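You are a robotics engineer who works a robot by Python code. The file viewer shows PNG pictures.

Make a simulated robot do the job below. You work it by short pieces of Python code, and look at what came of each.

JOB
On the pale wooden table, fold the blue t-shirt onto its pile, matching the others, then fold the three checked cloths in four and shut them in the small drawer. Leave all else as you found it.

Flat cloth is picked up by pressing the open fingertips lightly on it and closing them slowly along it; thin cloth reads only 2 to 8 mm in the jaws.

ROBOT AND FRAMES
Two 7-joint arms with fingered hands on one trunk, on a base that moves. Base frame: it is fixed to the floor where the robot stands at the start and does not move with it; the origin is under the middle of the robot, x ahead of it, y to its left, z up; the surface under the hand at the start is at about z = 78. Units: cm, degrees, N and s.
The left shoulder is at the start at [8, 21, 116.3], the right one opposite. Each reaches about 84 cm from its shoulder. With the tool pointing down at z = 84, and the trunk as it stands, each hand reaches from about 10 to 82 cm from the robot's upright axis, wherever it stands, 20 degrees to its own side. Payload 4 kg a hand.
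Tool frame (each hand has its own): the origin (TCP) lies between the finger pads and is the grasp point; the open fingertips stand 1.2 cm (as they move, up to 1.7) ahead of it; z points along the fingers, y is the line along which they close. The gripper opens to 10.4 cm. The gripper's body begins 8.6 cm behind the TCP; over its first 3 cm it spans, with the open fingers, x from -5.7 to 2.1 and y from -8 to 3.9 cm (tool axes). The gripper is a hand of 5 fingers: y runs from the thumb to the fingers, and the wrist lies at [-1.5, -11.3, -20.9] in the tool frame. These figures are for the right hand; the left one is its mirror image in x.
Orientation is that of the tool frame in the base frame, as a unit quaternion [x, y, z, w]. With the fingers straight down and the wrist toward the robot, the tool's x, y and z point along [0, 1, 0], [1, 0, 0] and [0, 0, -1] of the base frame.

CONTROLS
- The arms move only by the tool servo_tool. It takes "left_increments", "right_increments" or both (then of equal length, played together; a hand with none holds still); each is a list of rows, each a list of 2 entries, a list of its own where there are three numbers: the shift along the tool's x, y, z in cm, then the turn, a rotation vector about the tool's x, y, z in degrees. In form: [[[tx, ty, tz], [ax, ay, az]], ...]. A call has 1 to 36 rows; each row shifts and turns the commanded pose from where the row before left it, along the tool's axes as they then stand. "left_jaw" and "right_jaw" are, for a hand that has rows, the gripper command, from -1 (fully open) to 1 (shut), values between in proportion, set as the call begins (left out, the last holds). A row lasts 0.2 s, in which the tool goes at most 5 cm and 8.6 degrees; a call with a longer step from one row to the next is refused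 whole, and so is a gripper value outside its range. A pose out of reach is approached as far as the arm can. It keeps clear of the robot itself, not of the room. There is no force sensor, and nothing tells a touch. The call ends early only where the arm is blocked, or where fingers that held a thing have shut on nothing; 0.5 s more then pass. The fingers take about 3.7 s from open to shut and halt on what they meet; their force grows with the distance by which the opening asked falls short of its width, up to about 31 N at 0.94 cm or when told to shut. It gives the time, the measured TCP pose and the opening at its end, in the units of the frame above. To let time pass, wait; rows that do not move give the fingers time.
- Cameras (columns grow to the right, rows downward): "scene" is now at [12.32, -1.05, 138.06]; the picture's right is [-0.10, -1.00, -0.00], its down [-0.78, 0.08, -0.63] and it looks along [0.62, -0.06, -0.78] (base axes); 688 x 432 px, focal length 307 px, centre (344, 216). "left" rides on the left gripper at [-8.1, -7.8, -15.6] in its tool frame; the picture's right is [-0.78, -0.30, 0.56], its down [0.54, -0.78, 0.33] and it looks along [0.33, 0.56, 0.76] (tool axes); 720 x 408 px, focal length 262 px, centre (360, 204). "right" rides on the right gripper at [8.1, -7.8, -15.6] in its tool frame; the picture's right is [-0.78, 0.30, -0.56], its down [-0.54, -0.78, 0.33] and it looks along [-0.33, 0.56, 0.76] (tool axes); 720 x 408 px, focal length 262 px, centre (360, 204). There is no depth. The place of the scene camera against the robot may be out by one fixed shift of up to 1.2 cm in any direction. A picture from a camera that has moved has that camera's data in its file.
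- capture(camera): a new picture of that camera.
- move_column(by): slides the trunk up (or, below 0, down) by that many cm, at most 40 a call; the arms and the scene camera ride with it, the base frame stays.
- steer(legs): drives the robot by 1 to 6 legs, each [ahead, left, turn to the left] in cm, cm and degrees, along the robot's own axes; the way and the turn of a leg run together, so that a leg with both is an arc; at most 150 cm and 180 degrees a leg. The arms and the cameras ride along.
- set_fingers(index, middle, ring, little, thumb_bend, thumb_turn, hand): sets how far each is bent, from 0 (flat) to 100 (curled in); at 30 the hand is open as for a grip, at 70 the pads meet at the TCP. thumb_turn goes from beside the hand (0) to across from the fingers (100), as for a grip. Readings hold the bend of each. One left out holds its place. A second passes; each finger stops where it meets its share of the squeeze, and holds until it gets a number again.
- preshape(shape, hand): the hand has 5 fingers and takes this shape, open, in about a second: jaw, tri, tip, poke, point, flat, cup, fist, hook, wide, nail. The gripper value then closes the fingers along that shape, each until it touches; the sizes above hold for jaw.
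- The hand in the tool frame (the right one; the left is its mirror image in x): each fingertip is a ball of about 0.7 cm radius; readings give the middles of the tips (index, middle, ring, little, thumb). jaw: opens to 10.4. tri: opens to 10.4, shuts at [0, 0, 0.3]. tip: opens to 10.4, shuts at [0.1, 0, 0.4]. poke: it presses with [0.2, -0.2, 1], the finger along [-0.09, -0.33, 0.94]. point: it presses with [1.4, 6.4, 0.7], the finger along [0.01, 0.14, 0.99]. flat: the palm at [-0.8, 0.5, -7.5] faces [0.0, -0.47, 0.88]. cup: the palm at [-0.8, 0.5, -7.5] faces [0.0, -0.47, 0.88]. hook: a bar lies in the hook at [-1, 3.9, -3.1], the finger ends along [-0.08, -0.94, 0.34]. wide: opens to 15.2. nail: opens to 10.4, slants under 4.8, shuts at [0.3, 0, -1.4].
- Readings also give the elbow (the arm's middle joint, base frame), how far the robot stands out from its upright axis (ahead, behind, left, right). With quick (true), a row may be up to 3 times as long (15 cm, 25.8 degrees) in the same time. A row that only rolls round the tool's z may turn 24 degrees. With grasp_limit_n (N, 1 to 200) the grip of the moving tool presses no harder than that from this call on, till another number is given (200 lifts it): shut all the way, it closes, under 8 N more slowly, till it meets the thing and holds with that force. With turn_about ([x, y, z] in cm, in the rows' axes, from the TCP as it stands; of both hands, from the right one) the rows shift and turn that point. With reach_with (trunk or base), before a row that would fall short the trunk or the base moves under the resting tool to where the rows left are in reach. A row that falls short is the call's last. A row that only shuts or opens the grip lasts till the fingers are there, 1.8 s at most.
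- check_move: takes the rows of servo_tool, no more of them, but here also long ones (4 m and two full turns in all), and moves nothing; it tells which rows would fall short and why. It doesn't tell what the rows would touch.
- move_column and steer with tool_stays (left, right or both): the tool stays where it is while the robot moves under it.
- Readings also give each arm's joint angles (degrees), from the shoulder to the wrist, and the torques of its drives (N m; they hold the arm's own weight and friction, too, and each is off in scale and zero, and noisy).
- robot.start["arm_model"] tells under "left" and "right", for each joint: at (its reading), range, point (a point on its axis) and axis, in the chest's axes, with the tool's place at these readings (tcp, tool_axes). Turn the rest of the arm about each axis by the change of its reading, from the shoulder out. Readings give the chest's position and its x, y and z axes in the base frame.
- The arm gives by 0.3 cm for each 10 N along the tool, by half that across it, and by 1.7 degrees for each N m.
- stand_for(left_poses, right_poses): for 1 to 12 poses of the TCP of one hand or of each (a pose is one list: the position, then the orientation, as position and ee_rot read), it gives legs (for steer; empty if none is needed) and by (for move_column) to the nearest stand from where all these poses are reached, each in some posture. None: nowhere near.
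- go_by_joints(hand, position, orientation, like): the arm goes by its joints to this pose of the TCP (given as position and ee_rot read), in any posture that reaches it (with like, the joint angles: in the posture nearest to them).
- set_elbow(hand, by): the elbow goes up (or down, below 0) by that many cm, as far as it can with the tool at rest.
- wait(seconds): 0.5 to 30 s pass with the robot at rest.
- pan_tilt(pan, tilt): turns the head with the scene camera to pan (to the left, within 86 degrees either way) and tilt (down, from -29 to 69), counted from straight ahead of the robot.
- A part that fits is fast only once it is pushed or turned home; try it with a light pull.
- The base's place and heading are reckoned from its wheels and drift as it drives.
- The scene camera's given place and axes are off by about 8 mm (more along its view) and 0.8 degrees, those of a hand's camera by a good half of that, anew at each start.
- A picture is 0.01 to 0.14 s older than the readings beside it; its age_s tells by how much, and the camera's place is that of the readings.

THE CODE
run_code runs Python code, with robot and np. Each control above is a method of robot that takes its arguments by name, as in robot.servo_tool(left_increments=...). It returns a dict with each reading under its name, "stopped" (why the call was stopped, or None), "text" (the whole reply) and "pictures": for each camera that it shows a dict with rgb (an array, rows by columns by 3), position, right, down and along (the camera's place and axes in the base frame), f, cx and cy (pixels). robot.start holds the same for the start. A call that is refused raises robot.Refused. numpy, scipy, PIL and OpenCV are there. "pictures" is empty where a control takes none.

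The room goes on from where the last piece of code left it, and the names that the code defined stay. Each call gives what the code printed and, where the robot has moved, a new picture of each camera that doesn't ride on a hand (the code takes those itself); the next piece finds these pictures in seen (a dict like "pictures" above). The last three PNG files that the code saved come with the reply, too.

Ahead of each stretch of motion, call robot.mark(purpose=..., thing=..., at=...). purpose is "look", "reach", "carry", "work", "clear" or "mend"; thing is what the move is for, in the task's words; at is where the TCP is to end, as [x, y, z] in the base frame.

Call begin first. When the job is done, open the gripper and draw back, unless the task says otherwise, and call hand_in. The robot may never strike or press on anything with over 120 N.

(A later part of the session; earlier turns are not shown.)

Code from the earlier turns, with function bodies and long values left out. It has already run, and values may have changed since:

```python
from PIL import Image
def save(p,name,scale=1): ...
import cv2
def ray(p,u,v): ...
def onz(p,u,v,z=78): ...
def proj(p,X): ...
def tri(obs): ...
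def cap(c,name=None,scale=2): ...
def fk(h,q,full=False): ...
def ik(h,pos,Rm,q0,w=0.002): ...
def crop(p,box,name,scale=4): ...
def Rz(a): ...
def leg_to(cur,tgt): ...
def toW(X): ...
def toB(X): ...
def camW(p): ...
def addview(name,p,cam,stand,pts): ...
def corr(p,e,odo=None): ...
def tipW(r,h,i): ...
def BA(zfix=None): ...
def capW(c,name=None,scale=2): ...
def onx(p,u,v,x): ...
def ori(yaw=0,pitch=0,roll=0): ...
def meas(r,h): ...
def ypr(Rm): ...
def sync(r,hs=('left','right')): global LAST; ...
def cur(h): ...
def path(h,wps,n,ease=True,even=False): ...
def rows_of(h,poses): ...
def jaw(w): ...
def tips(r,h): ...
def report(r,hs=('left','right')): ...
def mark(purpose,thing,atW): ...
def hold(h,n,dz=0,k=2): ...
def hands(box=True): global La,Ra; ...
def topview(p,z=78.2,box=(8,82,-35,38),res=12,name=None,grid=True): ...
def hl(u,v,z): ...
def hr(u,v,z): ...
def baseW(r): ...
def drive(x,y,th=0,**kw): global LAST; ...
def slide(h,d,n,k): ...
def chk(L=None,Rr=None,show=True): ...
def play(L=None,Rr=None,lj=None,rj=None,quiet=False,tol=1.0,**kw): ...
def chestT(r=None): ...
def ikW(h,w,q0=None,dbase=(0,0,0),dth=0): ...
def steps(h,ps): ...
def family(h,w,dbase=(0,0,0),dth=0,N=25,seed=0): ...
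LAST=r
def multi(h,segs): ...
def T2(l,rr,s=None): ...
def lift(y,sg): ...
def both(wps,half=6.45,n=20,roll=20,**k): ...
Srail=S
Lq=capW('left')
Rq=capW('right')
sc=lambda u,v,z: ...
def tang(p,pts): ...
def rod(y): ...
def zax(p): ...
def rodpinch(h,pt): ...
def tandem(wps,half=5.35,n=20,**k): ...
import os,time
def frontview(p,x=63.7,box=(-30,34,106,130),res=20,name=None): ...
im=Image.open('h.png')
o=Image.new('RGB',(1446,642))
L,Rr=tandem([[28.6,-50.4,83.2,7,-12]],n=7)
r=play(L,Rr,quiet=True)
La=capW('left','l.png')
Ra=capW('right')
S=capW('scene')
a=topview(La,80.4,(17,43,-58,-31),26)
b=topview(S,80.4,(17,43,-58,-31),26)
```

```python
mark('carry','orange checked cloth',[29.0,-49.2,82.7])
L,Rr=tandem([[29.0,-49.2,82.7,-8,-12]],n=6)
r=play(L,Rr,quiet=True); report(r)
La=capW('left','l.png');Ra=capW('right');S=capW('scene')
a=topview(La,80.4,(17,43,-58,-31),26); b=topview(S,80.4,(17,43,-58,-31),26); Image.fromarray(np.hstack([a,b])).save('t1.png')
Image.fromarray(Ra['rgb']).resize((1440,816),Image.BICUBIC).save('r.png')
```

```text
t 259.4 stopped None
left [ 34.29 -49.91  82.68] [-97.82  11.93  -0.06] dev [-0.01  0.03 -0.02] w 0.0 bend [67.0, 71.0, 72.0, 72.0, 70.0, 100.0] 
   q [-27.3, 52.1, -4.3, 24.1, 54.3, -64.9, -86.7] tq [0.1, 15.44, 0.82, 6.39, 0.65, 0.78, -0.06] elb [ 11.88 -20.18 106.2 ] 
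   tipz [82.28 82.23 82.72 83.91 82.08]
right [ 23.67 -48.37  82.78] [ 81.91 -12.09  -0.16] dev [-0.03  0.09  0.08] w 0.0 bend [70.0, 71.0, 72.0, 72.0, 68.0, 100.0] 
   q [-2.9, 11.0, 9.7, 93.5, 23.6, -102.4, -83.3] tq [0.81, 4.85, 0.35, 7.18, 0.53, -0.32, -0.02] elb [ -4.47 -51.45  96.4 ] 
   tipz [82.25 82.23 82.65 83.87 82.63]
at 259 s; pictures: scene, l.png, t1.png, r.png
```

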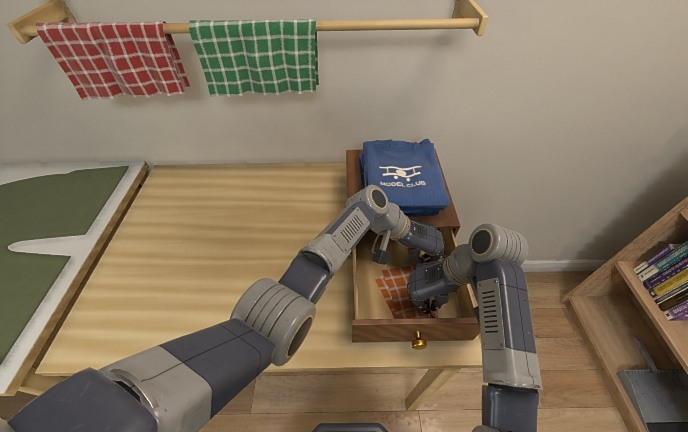

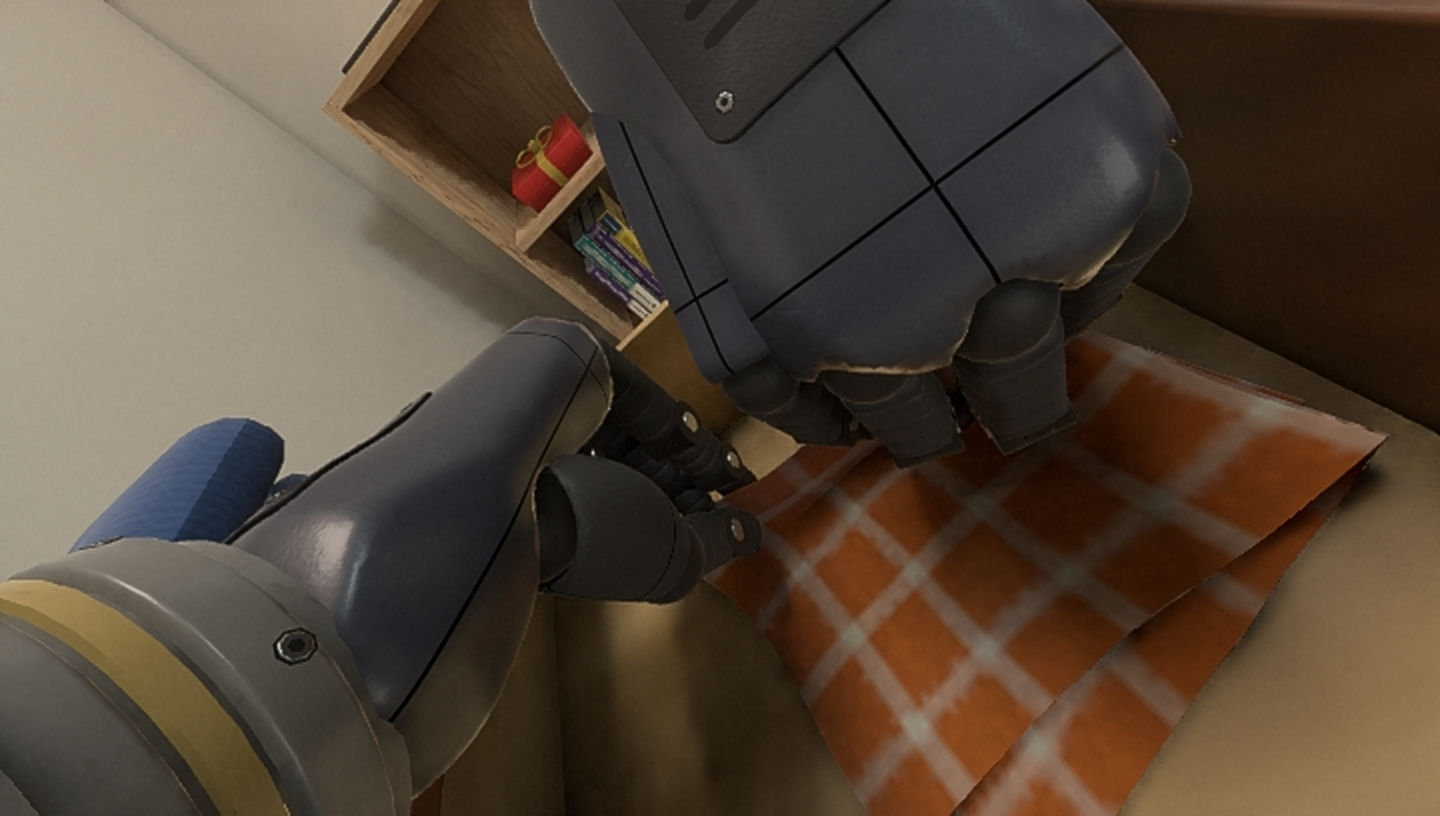

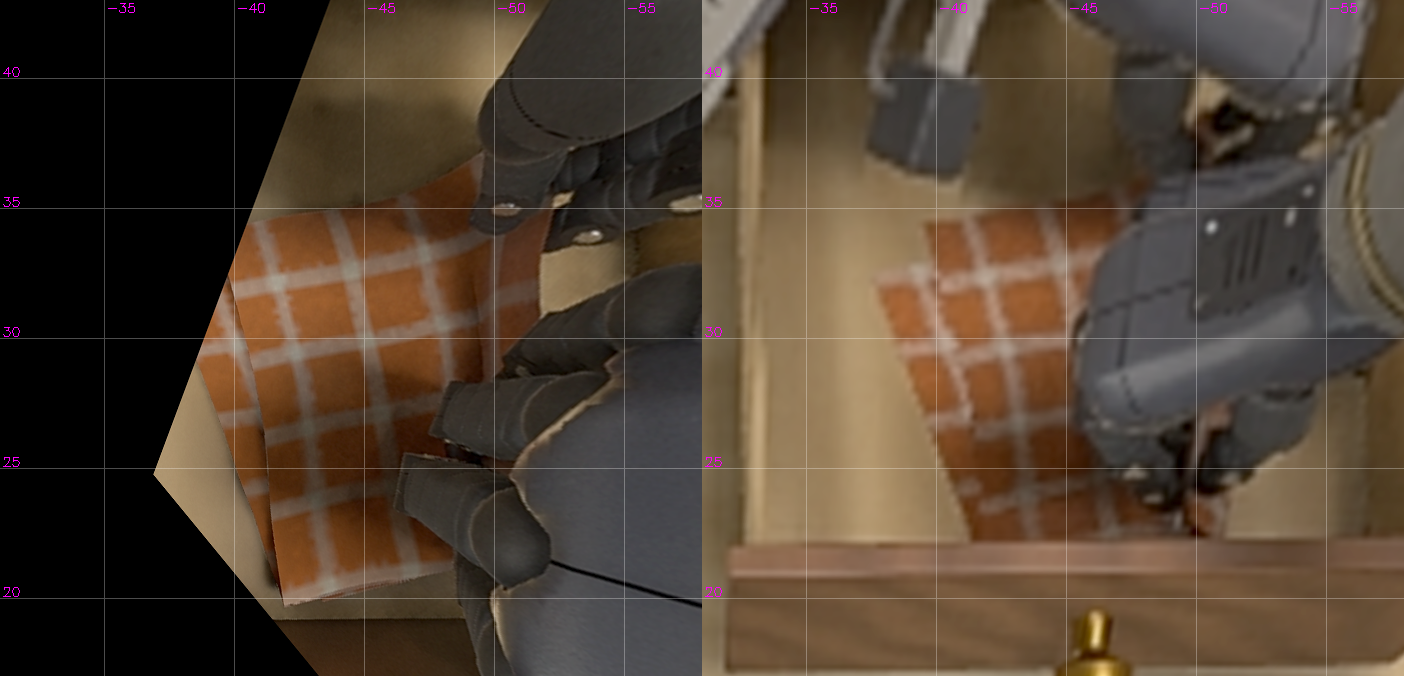

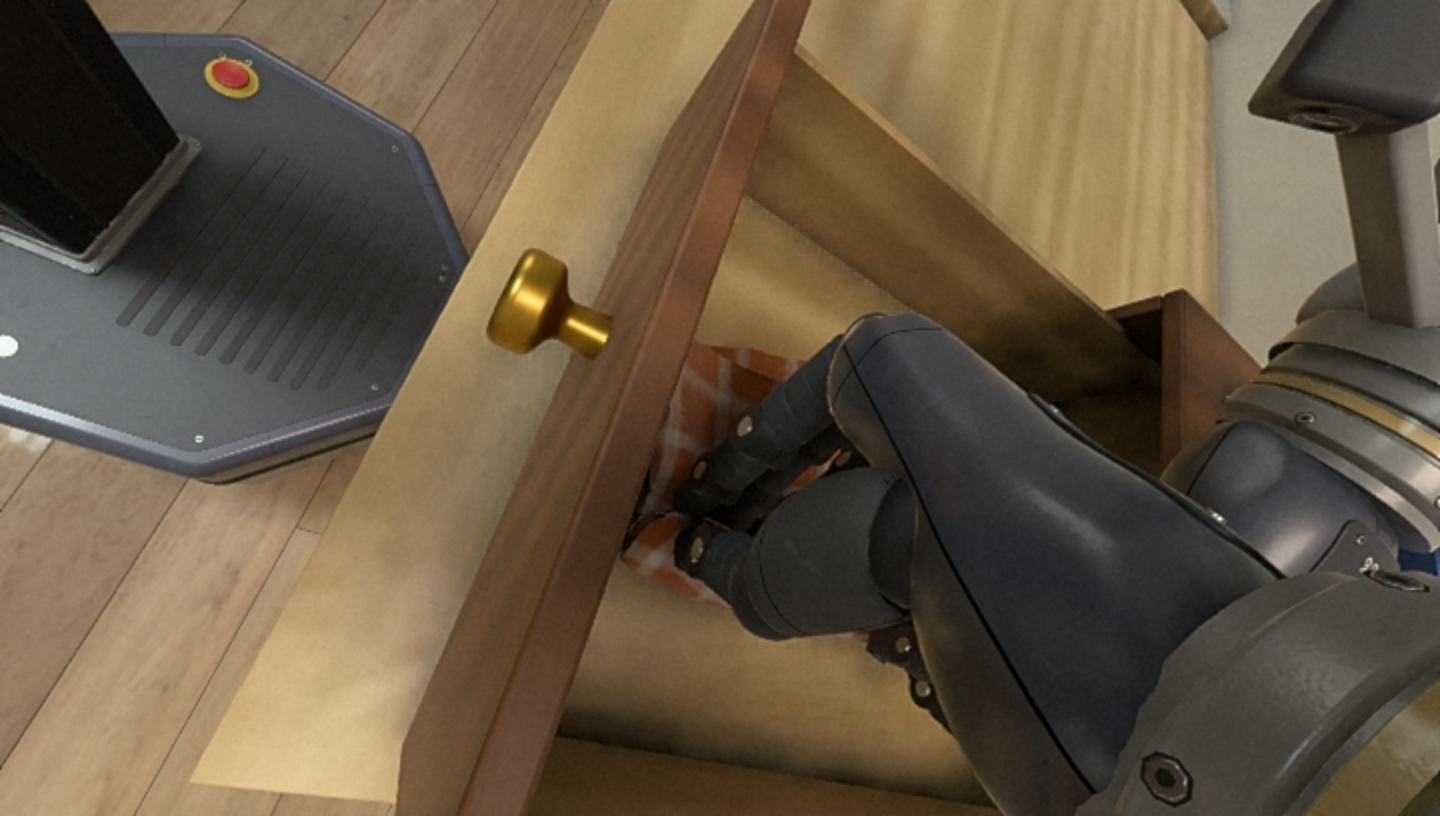

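```python
mark('clear','orange checked cloth',[29,-48,98])
L1,R1=tandem([[29.0,-50.2,82.8,-2,-12],[29.0,-51.2,83.4,1,-12],[29,-51.0,87,0,-10],[29,-48,98,0,-4]],n=14,even=True,ease=False)
print(steps('left',L1),steps('right',R1))
r=play(L1,R1,lj=3.0,rj=3.0,quiet=True); report(r)
La=capW('left','l.png');Ra=capW('right','r.png');S=capW('scene')
a=topview(La,80.6,(17,43,-58,-31),26); b=topview(S,80.6,(17,43,-58,-31),26); Image.fromarray(np.hstack([a,b])).save('t1.png')
```

```text
(np.float64(4.2), np.float64(2.2)) (np.float64(4.2), np.float64(2.2))
t 262.9 stopped None
left [ 34.36 -47.92  97.99] [-89.79   4.43   0.1 ] dev [ 0.01  0.08 -0.01] w 3.1 bend [59.0, 58.0, 58.0, 58.0, 58.0, 100.0] 
   q [-25.1, 52.6, -9.4, 57.0, 41.3, -83.9, -52.2] tq [-0.77, 14.53, 0.87, 4.8, 0.73, 0.72, -0.01] elb [ 12.58 -19.33 106.5 ] 
   tipz [97.81 97.76 98.22 99.4  97.52]
right [ 23.52 -47.96  98.05] [89.96 -4.06 -0.12] dev [-0.13  0.04  0.05] w 3.04 bend [58.0, 58.0, 58.0, 58.0, 59.0, 100.0] 
   q [40.2, 32.9, -39.3, 103.7, 61.8, -115.4, -60.1] tq [0.07, 7.21, 2.18, 5.01, 0.45, 0.31, -0.13] elb [  2.47 -62.67 100.2 ] 
   tipz [97.56 97.54 97.89 99.04 97.88]
at 263 s; pictures: scene, l.png, r.png, t1.png
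```

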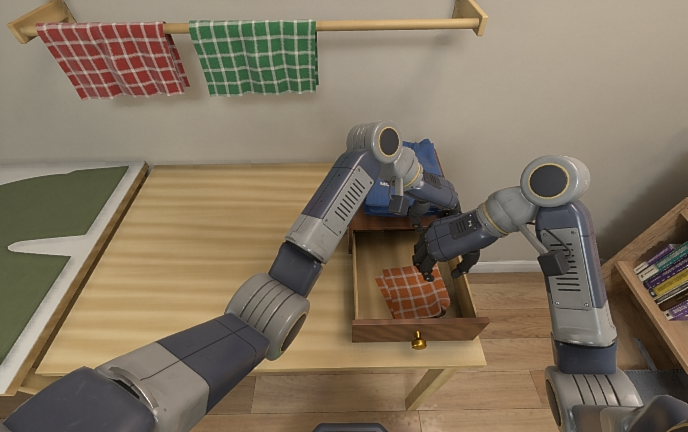

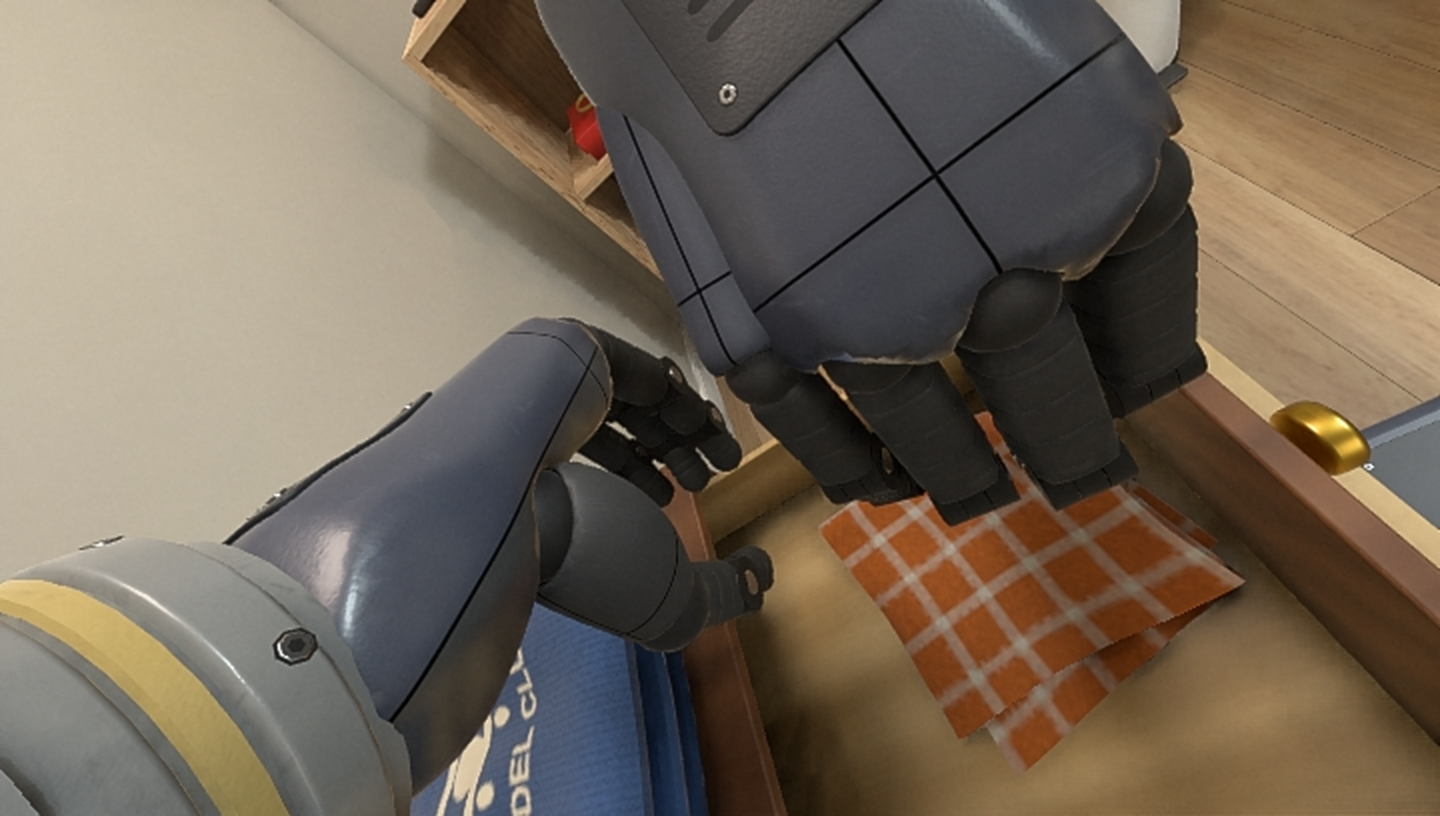

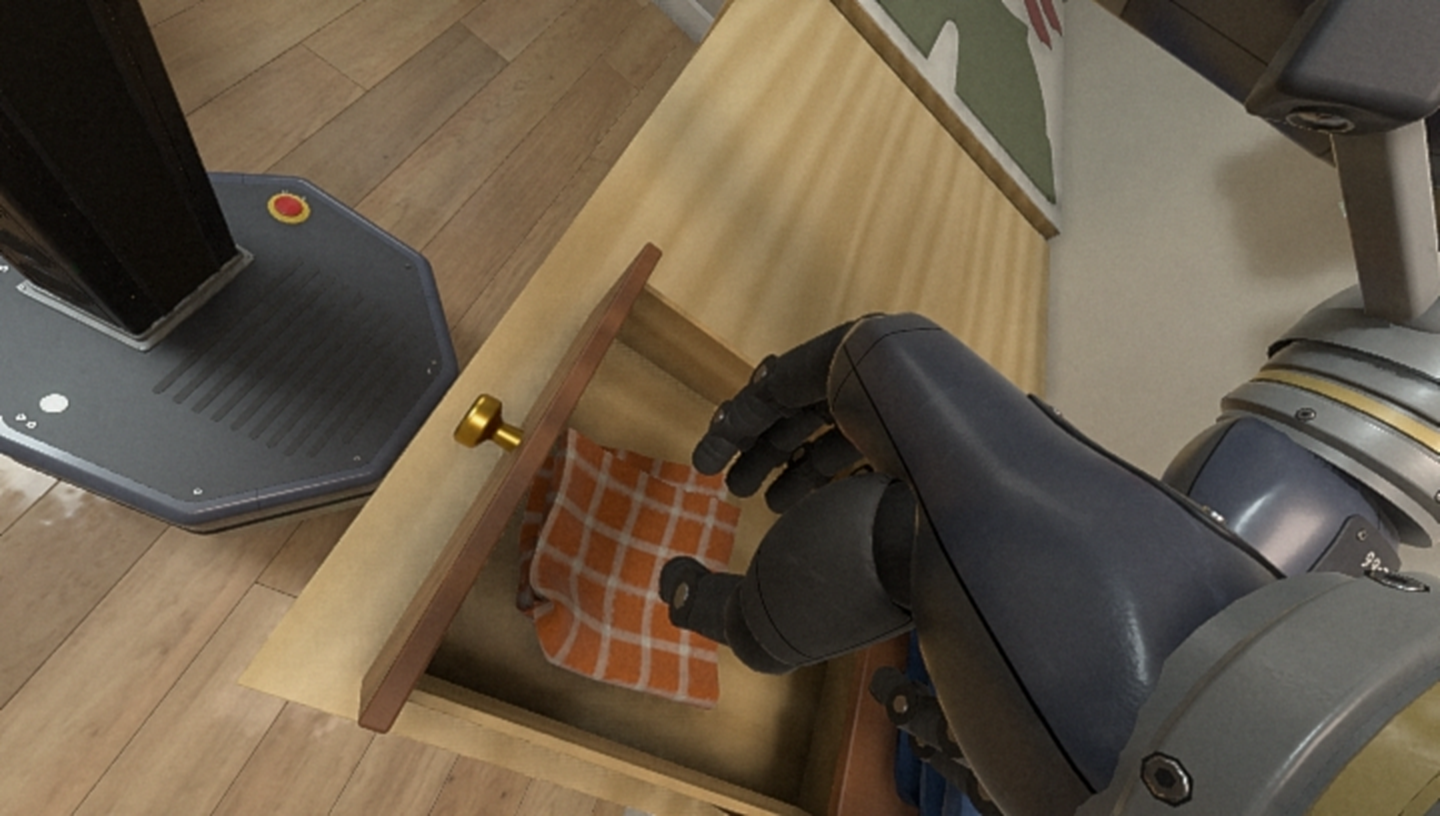

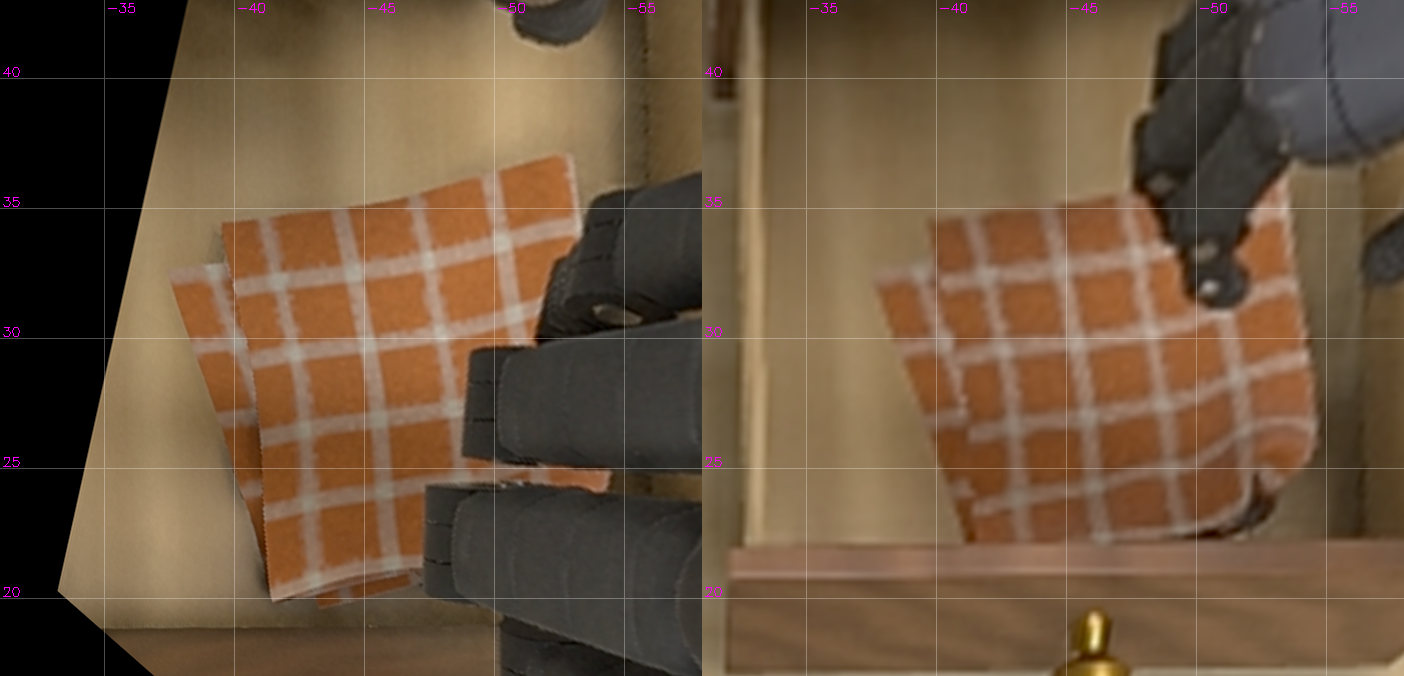

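```python
crop(Ra,(240,200,390,365),'c1.png',6); crop(La,(400,195,640,395),'c2.png',5); crop(S,(370,258,460,325),'c3.png',11)
```

```text
at 263 s; pictures: c1.png, c2.png, c3.png
```

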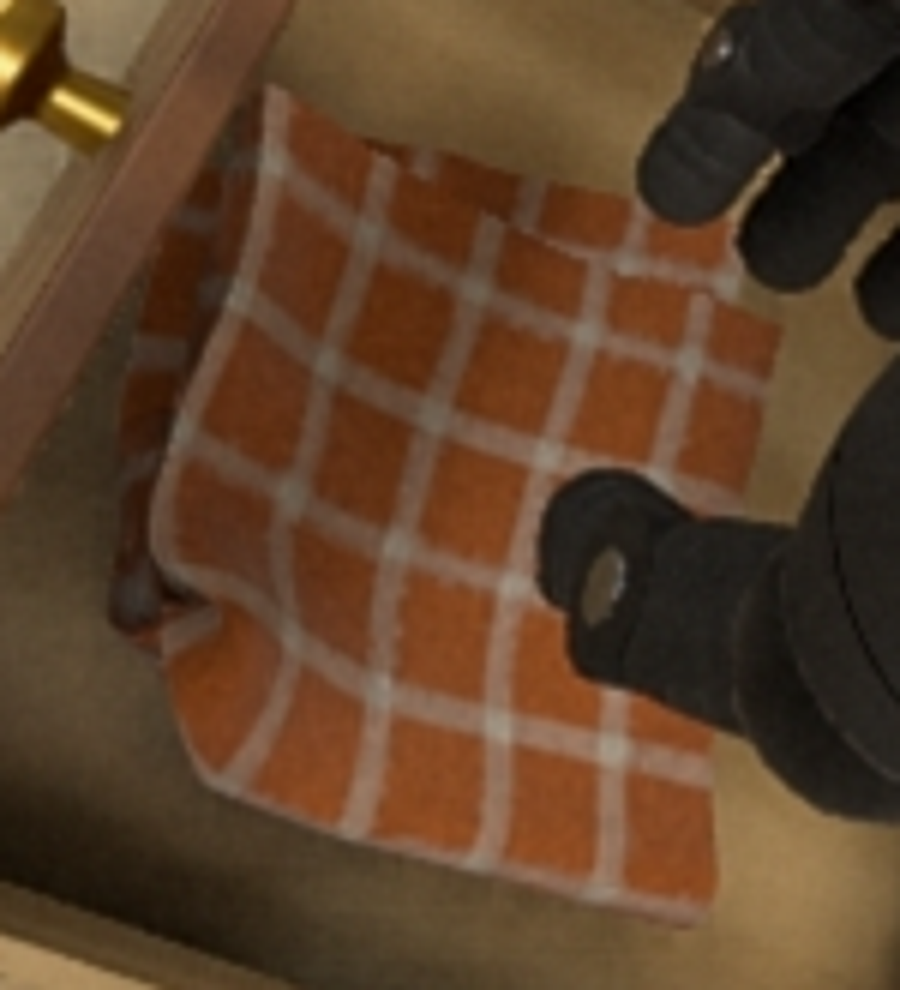

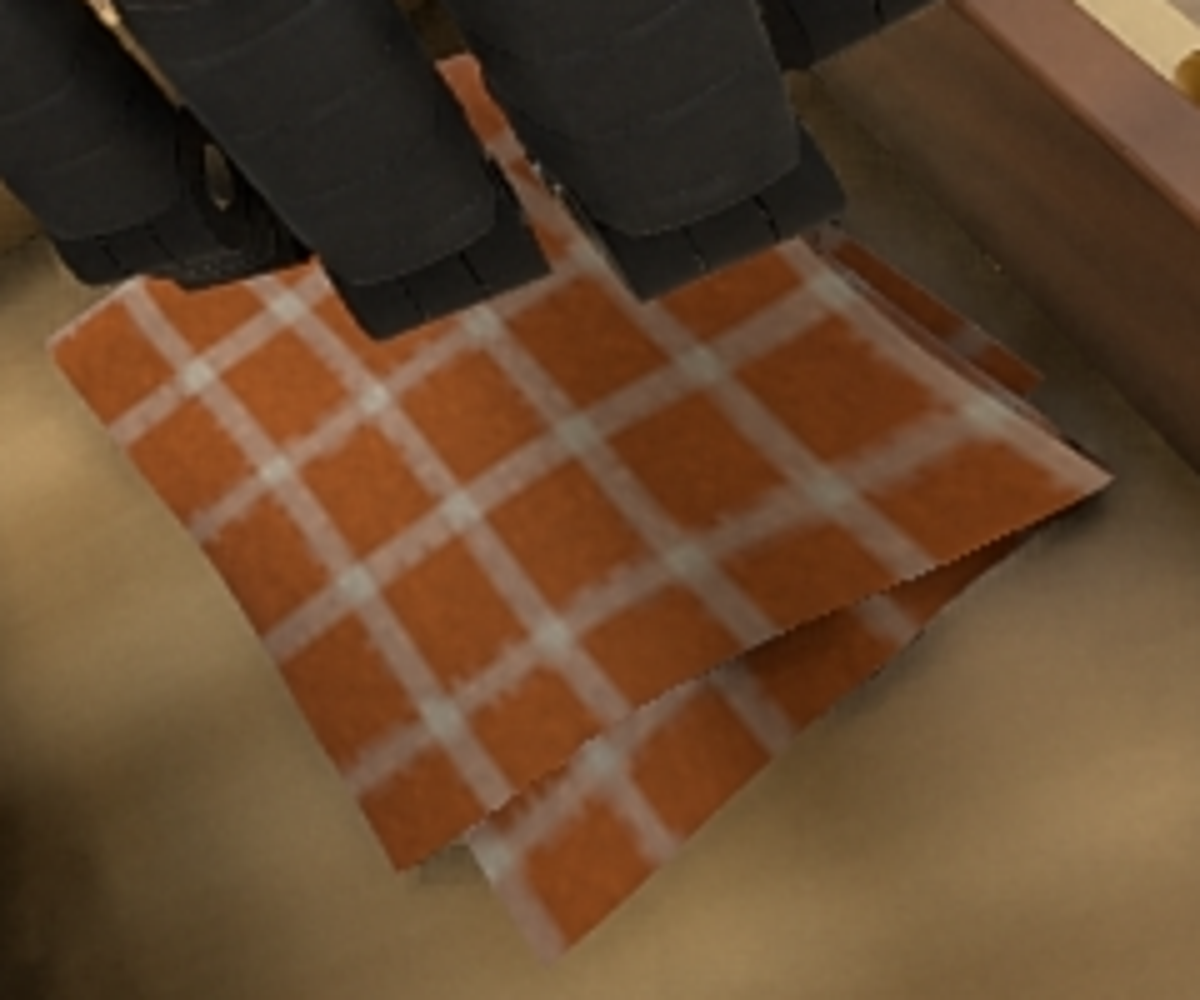

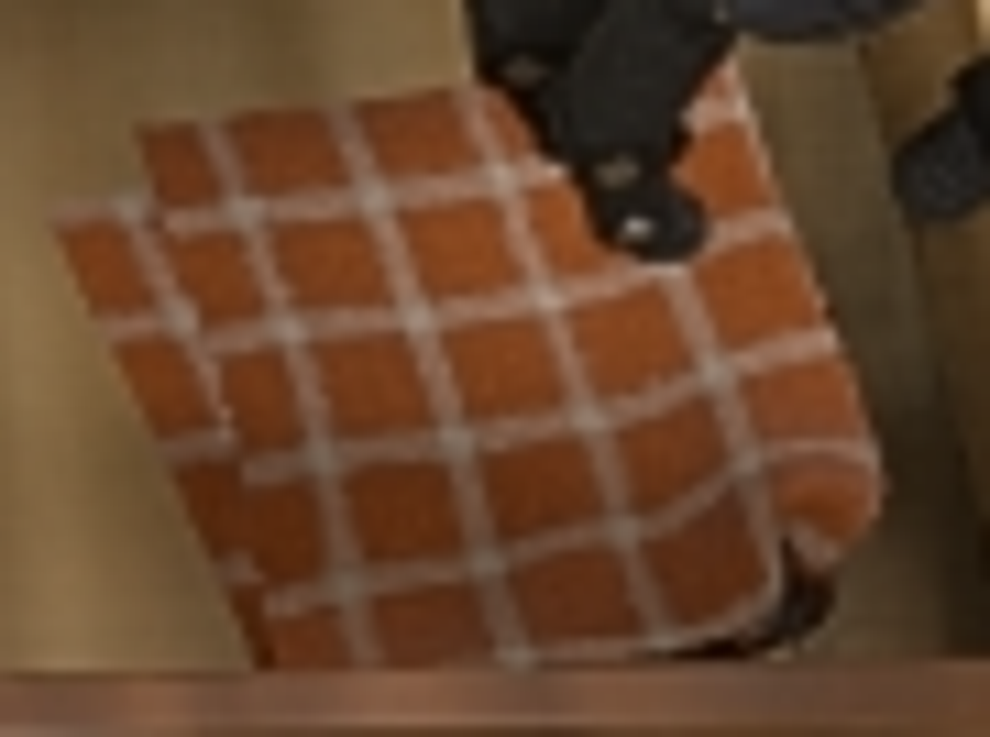

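```python
def T3(r_=None,l_=None,s_=None):
    o=[]
    if r_: o.append((Ra,240+r_[0]/6,200+r_[1]/6))
    if l_: o.append((La,400+l_[0]/5,195+l_[1]/5))
    if s_: o.append((S,370+s_[0]/11,258+s_[1]/11))
    X,res=tri(o); return X,np.abs(res).max().round(1)
for n,a in dict(h1v1=((690,362),(442,718),(244,211)),h3v1=((478,291),(681,560),(318,461)),h4v1=((370,233),(830,493),(345,586)),h5v1=((273,163),(985,412),None),
   h3v2=((434,421),(577,435),(457,441)),h4v2=((326,365),(701,364),(483,565)),h5v2=((240,302),(832,293),(517,657)),h3v3=((395,549),(481,321),(587,418)),h4v3=((290,497),None,(622,527)),h5v3=((182,437),None,(652,645)),
   h4v4=((292,641),None,(746,466)),h3v4=((378,694),None,(714,376)),h1v4=((611,747),(197,377),None),farfold=((705,925),(50,342),None),h4v5=((225,785),None,(868,455)),h3v5=((355,835),None,(828,340)),bump=((160,555),None,(775,595)),
   L1=((782,325),(400,870),(137,127)),L2=(None,(553,965),(50,215)),near=((268,86),(1113,479),None)).items(): print(n,*T3(*a))
```

```text
h1v1 [ 32.15 -41.79  81.  ] 1.0
h3v1 [ 26.56 -42.8   80.67] 0.7
h4v1 [ 23.67 -42.94  80.95] 1.3
h5v1 [ 20.91 -42.98  81.85] 0.2
h3v2 [ 26.96 -45.75  80.51] 1.6
h4v2 [ 24.14 -45.88  80.82] 0.9
h5v2 [ 21.64 -45.88  82.21] 1.9
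h3v3 [ 27.31 -48.55  80.77] 0.9
h4v3 [ 24.53 -48.71  81.69] 0.5
h5v3 [ 21.88 -48.71  82.29] 0.2
h4v4 [ 25.47 -51.18  82.63] 0.0
h3v4 [ 28.01 -51.3   81.38] 0.2
h1v4 [ 33.73 -50.27  80.72] 0.5
farfold [ 36.82 -52.69  81.45] 1.4
h4v5 [ 25.61 -53.76  82.55] 1.1
h3v5 [ 28.59 -53.72  81.79] 0.4
bump [ 22.25 -50.88  83.77] 0.5
L1 [ 34.34 -39.64  80.84] 1.0
L2 [ 32.42 -37.54  80.54] 1.4
near [ 20.07 -41.42  81.49] 0.6
at 263 s; pictures: none, as the robot has not moved
```

```python
print(Srail['position'],S['position'],Lq['position'],Rq['position'])
a=frontview(Srail,63.9,(-60,4,107,129),22); Image.fromarray(a).save('f.png')
Image.fromarray(np.vstack([Lq['rgb'],Rq['rgb']])).resize((1080,1224),Image.BICUBIC).save('c1.png')
```

```text
[  7.76 -32.04 147.64] [ -3.73 -30.92 147.65] [ 39.85 -41.43 116.05] [ 40.57 -49.7  115.85]
at 263 s; pictures: f.png, c1.png
```

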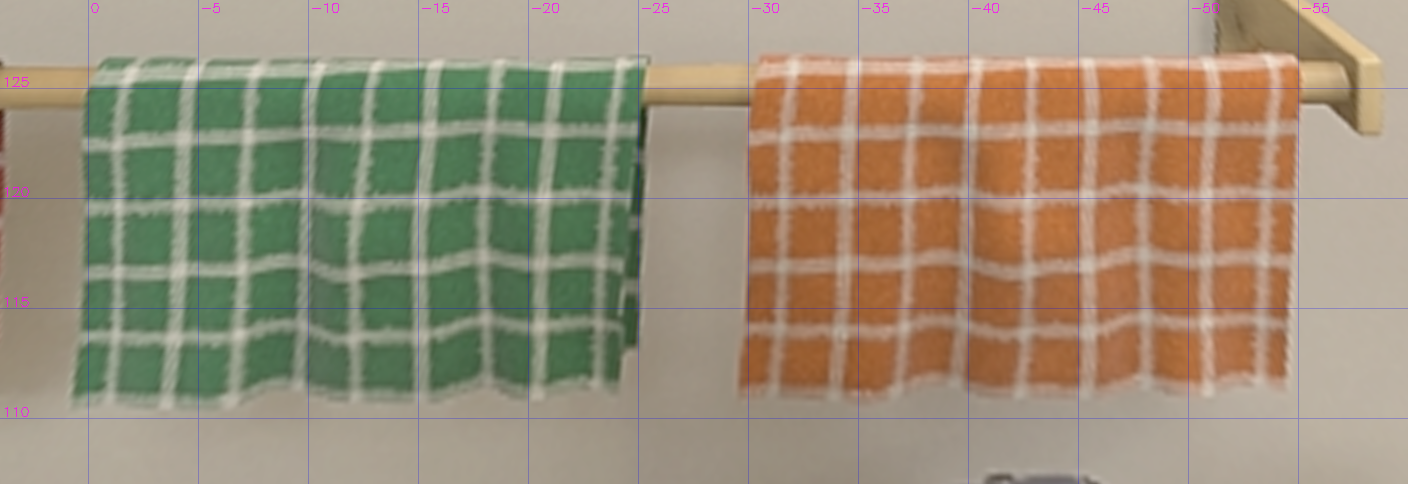

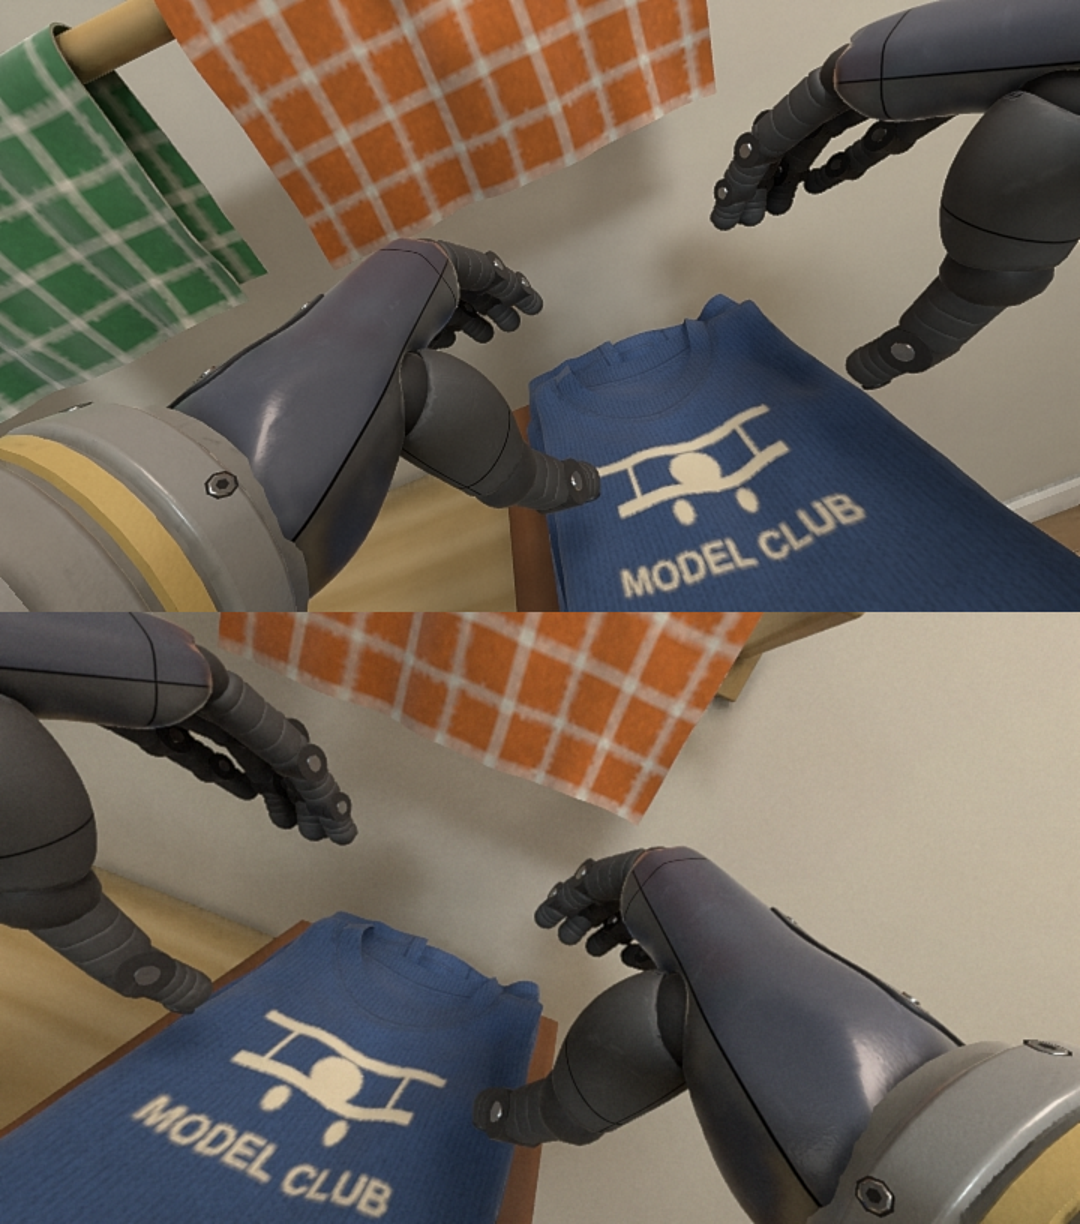

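```python
print(baseW(LAST), LAST.keys())
```

```text
[-16.09 -31.22   0.  ] dict_keys(['stopped', 'text', 'time_s', 'left_position', 'left_ee_rot', 'left_grip_width', 'left_shape', 'left_bend', 'left_fingertips', 'left_joint angles', 'left_joint torques', 'left_elbow', 'right_position', 'right_ee_rot', 'right_grip_width', 'right_shape', 'right_bend', 'right_fingertips', 'right_joint angles', 'right_joint torques', 'right_elbow', "left joints allow a turn about the tool's z of", "right joints allow a turn about the tool's z of", 'trunk travel left (down, up)', 'robot x, y, heading', 'stands out', 'chest position', 'chest axes', 'head pan, tilt', 'pictures'])
at 263 s; pictures: none, as the robot has not moved
```

```python
print(LAST['trunk travel left (down, up)'],LAST['stands out'])
print([j['range'] for j in robot.start['arm_model']['right']['joints']] if 'joints' in robot.start['arm_model']['right'] else robot.start['arm_model']['right'])
b0=baseW(LAST)
for bx,by in [(-16.1,-31.2),(-12,-22),(-9,-22),(-9,-16),(-7,-20)]:
  for pt in (10,20):
    out=[]
    for h,y,ro in (('left',-2.9,-12),('right',-23.3,12)):
        q0=np.array([0,50,0,60,0,-50,0.])
        out.append(ikW(h,[64.5,y,125,0,pt,ro],q0,dbase=(bx-b0[0],by-b0[1],0)))
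    print(bx,by,pt,out)
```

```text
[-63.7, 20.3] [57.0, 27.0, 30.0, 38.0]
{'at': [59.07, 66.35, -54.06, 109.24, 53.39, -98.02, 27.76], 'range': [[-107.0, 107.0], [-66.0, 124.0], [-147.0, 147.0], [2.0, 147.0], [-164.0, 164.0], [-115.0, 115.0], [-172.0, 172.0]], 'point': [[7.69, -20.86, 7.05], [7.71, -20.87, 0.05], [11.96, -27.94, -3.54], [20.24, -44.88, -13.0], [24.7, -39.11, -6.45], [37.21, -29.69, 6.63], [41.44, -29.69, 1.05]], 'axis': [[0.0025, -0.0011, -1.0], [-0.8578, -0.514, -0.0015], [0.4718, -0.7862, -0.399], [-0.3385, -0.5794, 0.7414], [0.6132, 0.4619, 0.6409], [0.3711, -0.8846, 0.2825], [0.6049, -0.0005, -0.7963]], 'slides': [False, False, False, False, False, False, False], 'tcp': [48.63, -28.2, -14.25], 'tool_axes': [[-0.0002, 1.0, -0.0008], [1.0, 0.0003, 0.0039], [0.0039, -0.0008, -1.0]]}
-16.1 -31.2 10 [(array([ 12.12, 103.39,  10.64,   4.  ,  10.22, -60.75, -11.42]), np.float64(1.0642188963384764)), (array([-21.45, 101.52,  -4.63,   4.  ,  -3.87, -50.32,  27.28]), np.float64(3.0020663171587243))]
-16.1 -31.2 20 [(array([ 11.31,  92.94,  10.14,  22.04,  14.39, -61.92, -14.19]), np.float64(0.002987800916291451)), (array([-22.36, 100.51,  -6.44,   4.  ,  -6.95, -45.38,  28.83]), np.float64(0.9441195221975899))]
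-12 -22 10 [(array([  2.38,  90.78,   5.56,  32.97,   7.56, -77.16,  -0.  ]), np.float64(0.0016775227475940694)), (array([-14.31,  95.19,  -0.06,  22.98,  -1.01, -69.83,  17.18]), np.float64(0.0026690038448027005))]
-12 -22 20 [(array([  2.02,  80.61,   5.14,  49.34,   9.48, -73.56,  -1.23]), np.float64(0.0008503526893062681)), (array([-14.84,  83.63,  -0.66,  42.11,  -2.84, -67.71,  16.78]), np.float64(0.001137294073815606))]
-9 -22 10 [(array([  2.08,  84.97,   5.24,  46.51,   7.8 , -84.82,   1.06]), np.float64(0.0009843164033257249)), (array([-15.09,  88.05,  -0.1 ,  38.98,  -1.54, -78.71,  17.68]), np.float64(0.0013365232596707025))]
-9 -22 20 [(array([  1.96,  76.2 ,   4.89,  59.97,   9.65, -79.7 ,  -0.14]), np.float64(0.0006305320397976289)), (array([-15.58,  78.72,  -0.86,  53.55,  -3.35, -74.29,  17.22]), np.float64(0.0008171302412098125))]
-9 -16 10 [(array([ -3.93,  84.79,   3.4 ,  46.82,   4.53, -83.87,   6.83]), np.float64(0.000961260822460104)), (array([ -9.35,  85.79,   1.75,  44.31,   1.66, -81.86,  11.86]), np.float64(0.0010629303170370773))]
-9 -16 20 [(array([ -4.16,  76.02,   2.86,  60.23,   5.13, -78.62,   5.86]), np.float64(0.0006024256191763611)), (array([ -9.7 ,  76.85,   1.08,  58.07,   1.14, -76.83,  11.11]), np.float64(0.0006587377803381842))]
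-7 -20 10 [(array([ -0.1 ,  81.77,   4.53,  54.35,   6.82, -88.99,   3.56]), np.float64(0.0007737403557974309)), (array([-13.69,  83.79,   0.43,  49.09,  -0.78, -84.53,  16.11]), np.float64(0.0009474976308997689))]
-7 -20 20 [(array([ -0.14,  73.55,   4.1 ,  66.61,   8.23, -83.18,   2.48]), np.float64(0.00056497349911925)), (array([-14.1 ,  75.31,  -0.39,  61.87,  -2.21, -79.11,  15.51]), np.float64(0.0006822773990590603))]
at 263 s; pictures: none, as the robot has not moved
```

```python
def evalstand(bx,by,dz,seq):
    for h in ('left','right'):
        q=np.array([0,80,0,40,0,-70,0.]); print(h,(bx,by,dz))
        for nm,w in seq[h]:
            q,e=ikW(h,w,q,dbase=(bx-b0[0],by-b0[1],dz)); print('   %-8s'%nm,np.round(q).astype(int),round(e,2))
seq={'left':[('rod',[64.5,-2.9,125,0,10,-12]),('up',[62,-2.9,133,0,15,-12]),('lay1',[48,0,92,0,33,-12]),('lay2',[27,1.5,81.5,0,25,-12]),('tand',[39.5,-9,79,-90,0,0]),('lift',[36,-20,97,-90,0,0]),('wall',[35,-33,95,-90,0,0]),('in',[35,-48,83,-90,8,0])],
     'right':[('rod',[64.5,-23.3,125,0,10,12]),('up',[62,-23.3,133,0,15,12]),('lay1',[48,-19,92,0,33,12]),('lay2',[27,-20,81.5,0,25,12]),('tand',[29.5,-9,79,90,0,0]),('lift',[26,-20,97,90,0,0]),('wall',[25,-33,95,90,0,0]),('in',[25,-48,83,90,-8,0])]}
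evalstand(-11.5,-24,0,seq); evalstand(-12,-25,5,seq)
```

```text
left (-11.5, -24, 0)
   rod      [  4  90   7  35   8 -79  -2] 0.0
   up       [  4  95   7  41   8 -85  -1] 0.0
   lay1     [  7   9  10  89  42 -38 -36] 0.0
   lay2     [ 12 -26  16 102  71 -39 -66] 0.0
   tand     [ 13  33 -12  53  43 -89 -95] 0.0
   lift     [   1   38  -13   83   46 -106  -61] 0.0
   wall     [-15  41 -17  74  42 -91 -51] 0.0
   in       [-33  48 -13  35  50 -56 -64] 0.0
right (-11.5, -24, 0)
   rod      [-16  95  -1  23  -2 -70  19] 0.0
   up       [-17  99  -2  31  -3 -77  19] 0.0
   lay1     [-27  18  -8  79 -40 -35  56] 0.0
   lay2     [-34 -12 -19  93 -63 -44  85] 0.0
   tand     [-28  28 -13  61  37 -66 -58] 0.0
   lift     [ -16   26   -9  102   39 -105  -47] 0.0
   wall     [  18   18  -22  109   49 -113  -62] 0.0
   in       [  35   11  -17   93   33 -111 -100] 0.0
left (-12, -25, 5)
   rod      [  5  83   7  38   9 -76  -4] 0.0
   up       [  5  87   7  47   9 -83  -3] 0.0
   lay1     [  7   9  12  80  54 -33 -50] 0.0
   lay2     [ 15 -22  16  89  79 -39 -79] 0.0
   tand     [  14   36  -14   40   46  -80 -102] 0.0
   lift     [  4  34 -16  79  46 -99 -67] 0.0
   wall     [-12  37 -20  70  43 -85 -56] 0.0
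   in       [-34  49 -12  21  56 -49 -76] 0.0
right (-12, -25, 5)
   rod      [-17  89  -1  26  -3 -66  20] 0.0
   up       [-18  91  -2  37  -4 -75  21] 0.0
   lay1     [-27  19  -9  68 -52 -30  71] 0.0
   lay2     [-35  -8 -19  81 -71 -42  98] 0.0
   tand     [ -14   36  -50   47 -121   49  124] 0.0
   lift     [  12   28  -49   96 -131   87  137] 0.0
   wall     [  33   15  -42  103 -132  102  114] 0.0
   in       [  50   10  -37   85 -145  100   80] 0.0
at 263 s; pictures: none, as the robot has not moved
```

```python
pt=10
dB=np.array([-11.5-b0[0],-24-b0[1],0])
pl=rod(-2.9)-6*zax(pt); pr=rod(-23.3)-6*zax(pt)
L=path('left',[[37,-38,108,-65,8,-3],[47,-20,122,-25,13,-9],[*(pl-dB),0,pt,-12]],22)
Rr=path('right',[[26,-47,106,70,2,3],[42,-40,121,28,12,9],[*(pr-dB),0,pt,12]],22)
def camdist(L,Rr):
    d=[]
    for a,b in zip(L,Rr):
        A=ori(*a[3:]);B=ori(*b[3:])
        pa=[a[:3]+A@np.array(v) for v in ([-8.1,-7.8,-15.6],[1.5,-11.3,-20.9],[1.5,-2,-10],[1.5,2,-4],[0,0,0])]
        pb=[b[:3]+B@np.array(v) for v in ([8.1,-7.8,-15.6],[-1.5,-11.3,-20.9],[-1.5,-2,-10],[-1.5,2,-4],[0,0,0])]
        d.append(min(np.linalg.norm(x-y) for x in pa for y in pb))
    return np.round(d,1)
print(camdist(L,Rr),steps('left',L),steps('right',Rr),chk(L,Rr))
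```

```text
every row is in reach
[10.   9.8  9.7  9.8 10.1 10.6 11.2 12.1 13.3 14.1 15.1 16.2 17.3 17.4 16.4 15.4 14.5 13.5 12.7 12.  11.5 11. ] (np.float64(3.6), np.float64(5.7)) (np.float64(3.5), np.float64(6.1)) True
at 263 s; pictures: scene
```

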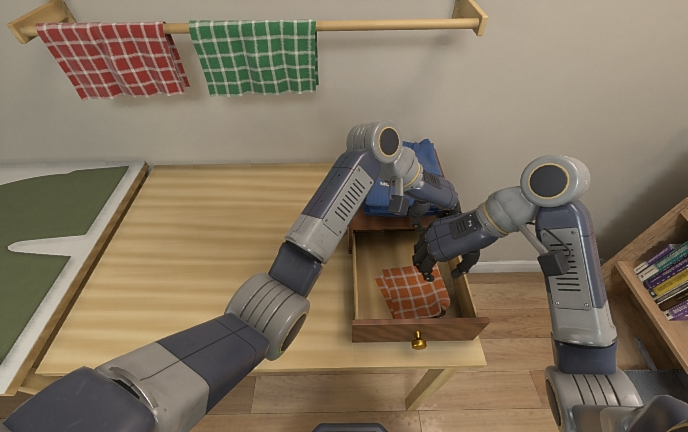

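```python
mark('reach','green checked cloth',(pl+pr)/2)
r=play(L,Rr,lj=4.0,rj=4.0,quiet=True)
r=drive(-11.5,-24,0); report(r)
La=capW('left','l.png');Ra=capW('right','r.png');S=capW('scene')
```

```text
base [-11.6  -23.74  -0.1 ] None
t 270.2 stopped None
left [ 63.25  -2.3  130.76] [  0.04  10.07 -11.96] dev [0. 0. 0.] w 3.99 bend [55.0, 55.0, 55.0, 55.0, 55.0, 100.0] 
   q [5.6, 97.6, 2.7, 32.6, 11.4, -83.5, 0.4] tq [-1.35, 16.82, 0.08, 4.97, 0.26, 1.06, 0.08] elb [ 26.39   0.27 128.1 ] 
   tipz [130.87 130.69 130.71 131.54 129.99]
right [ 63.53 -22.77 130.91] [-0.   10.09 11.86] dev [0. 0. 0.] w 3.86 bend [55.0, 55.0, 54.0, 55.0, 55.0, 100.0] 
   q [-10.4, 106.6, -42.8, 17.8, 39.3, -71.2, 26.2] tq [1.57, 16.26, 1.11, 5.69, -0.16, 0.74, -0.04] elb [ 25.35 -40.59 133.3 ] 
   tipz [131.12 130.76 130.87 131.66 130.12]
at 270 s; pictures: scene, l.png, r.png
```

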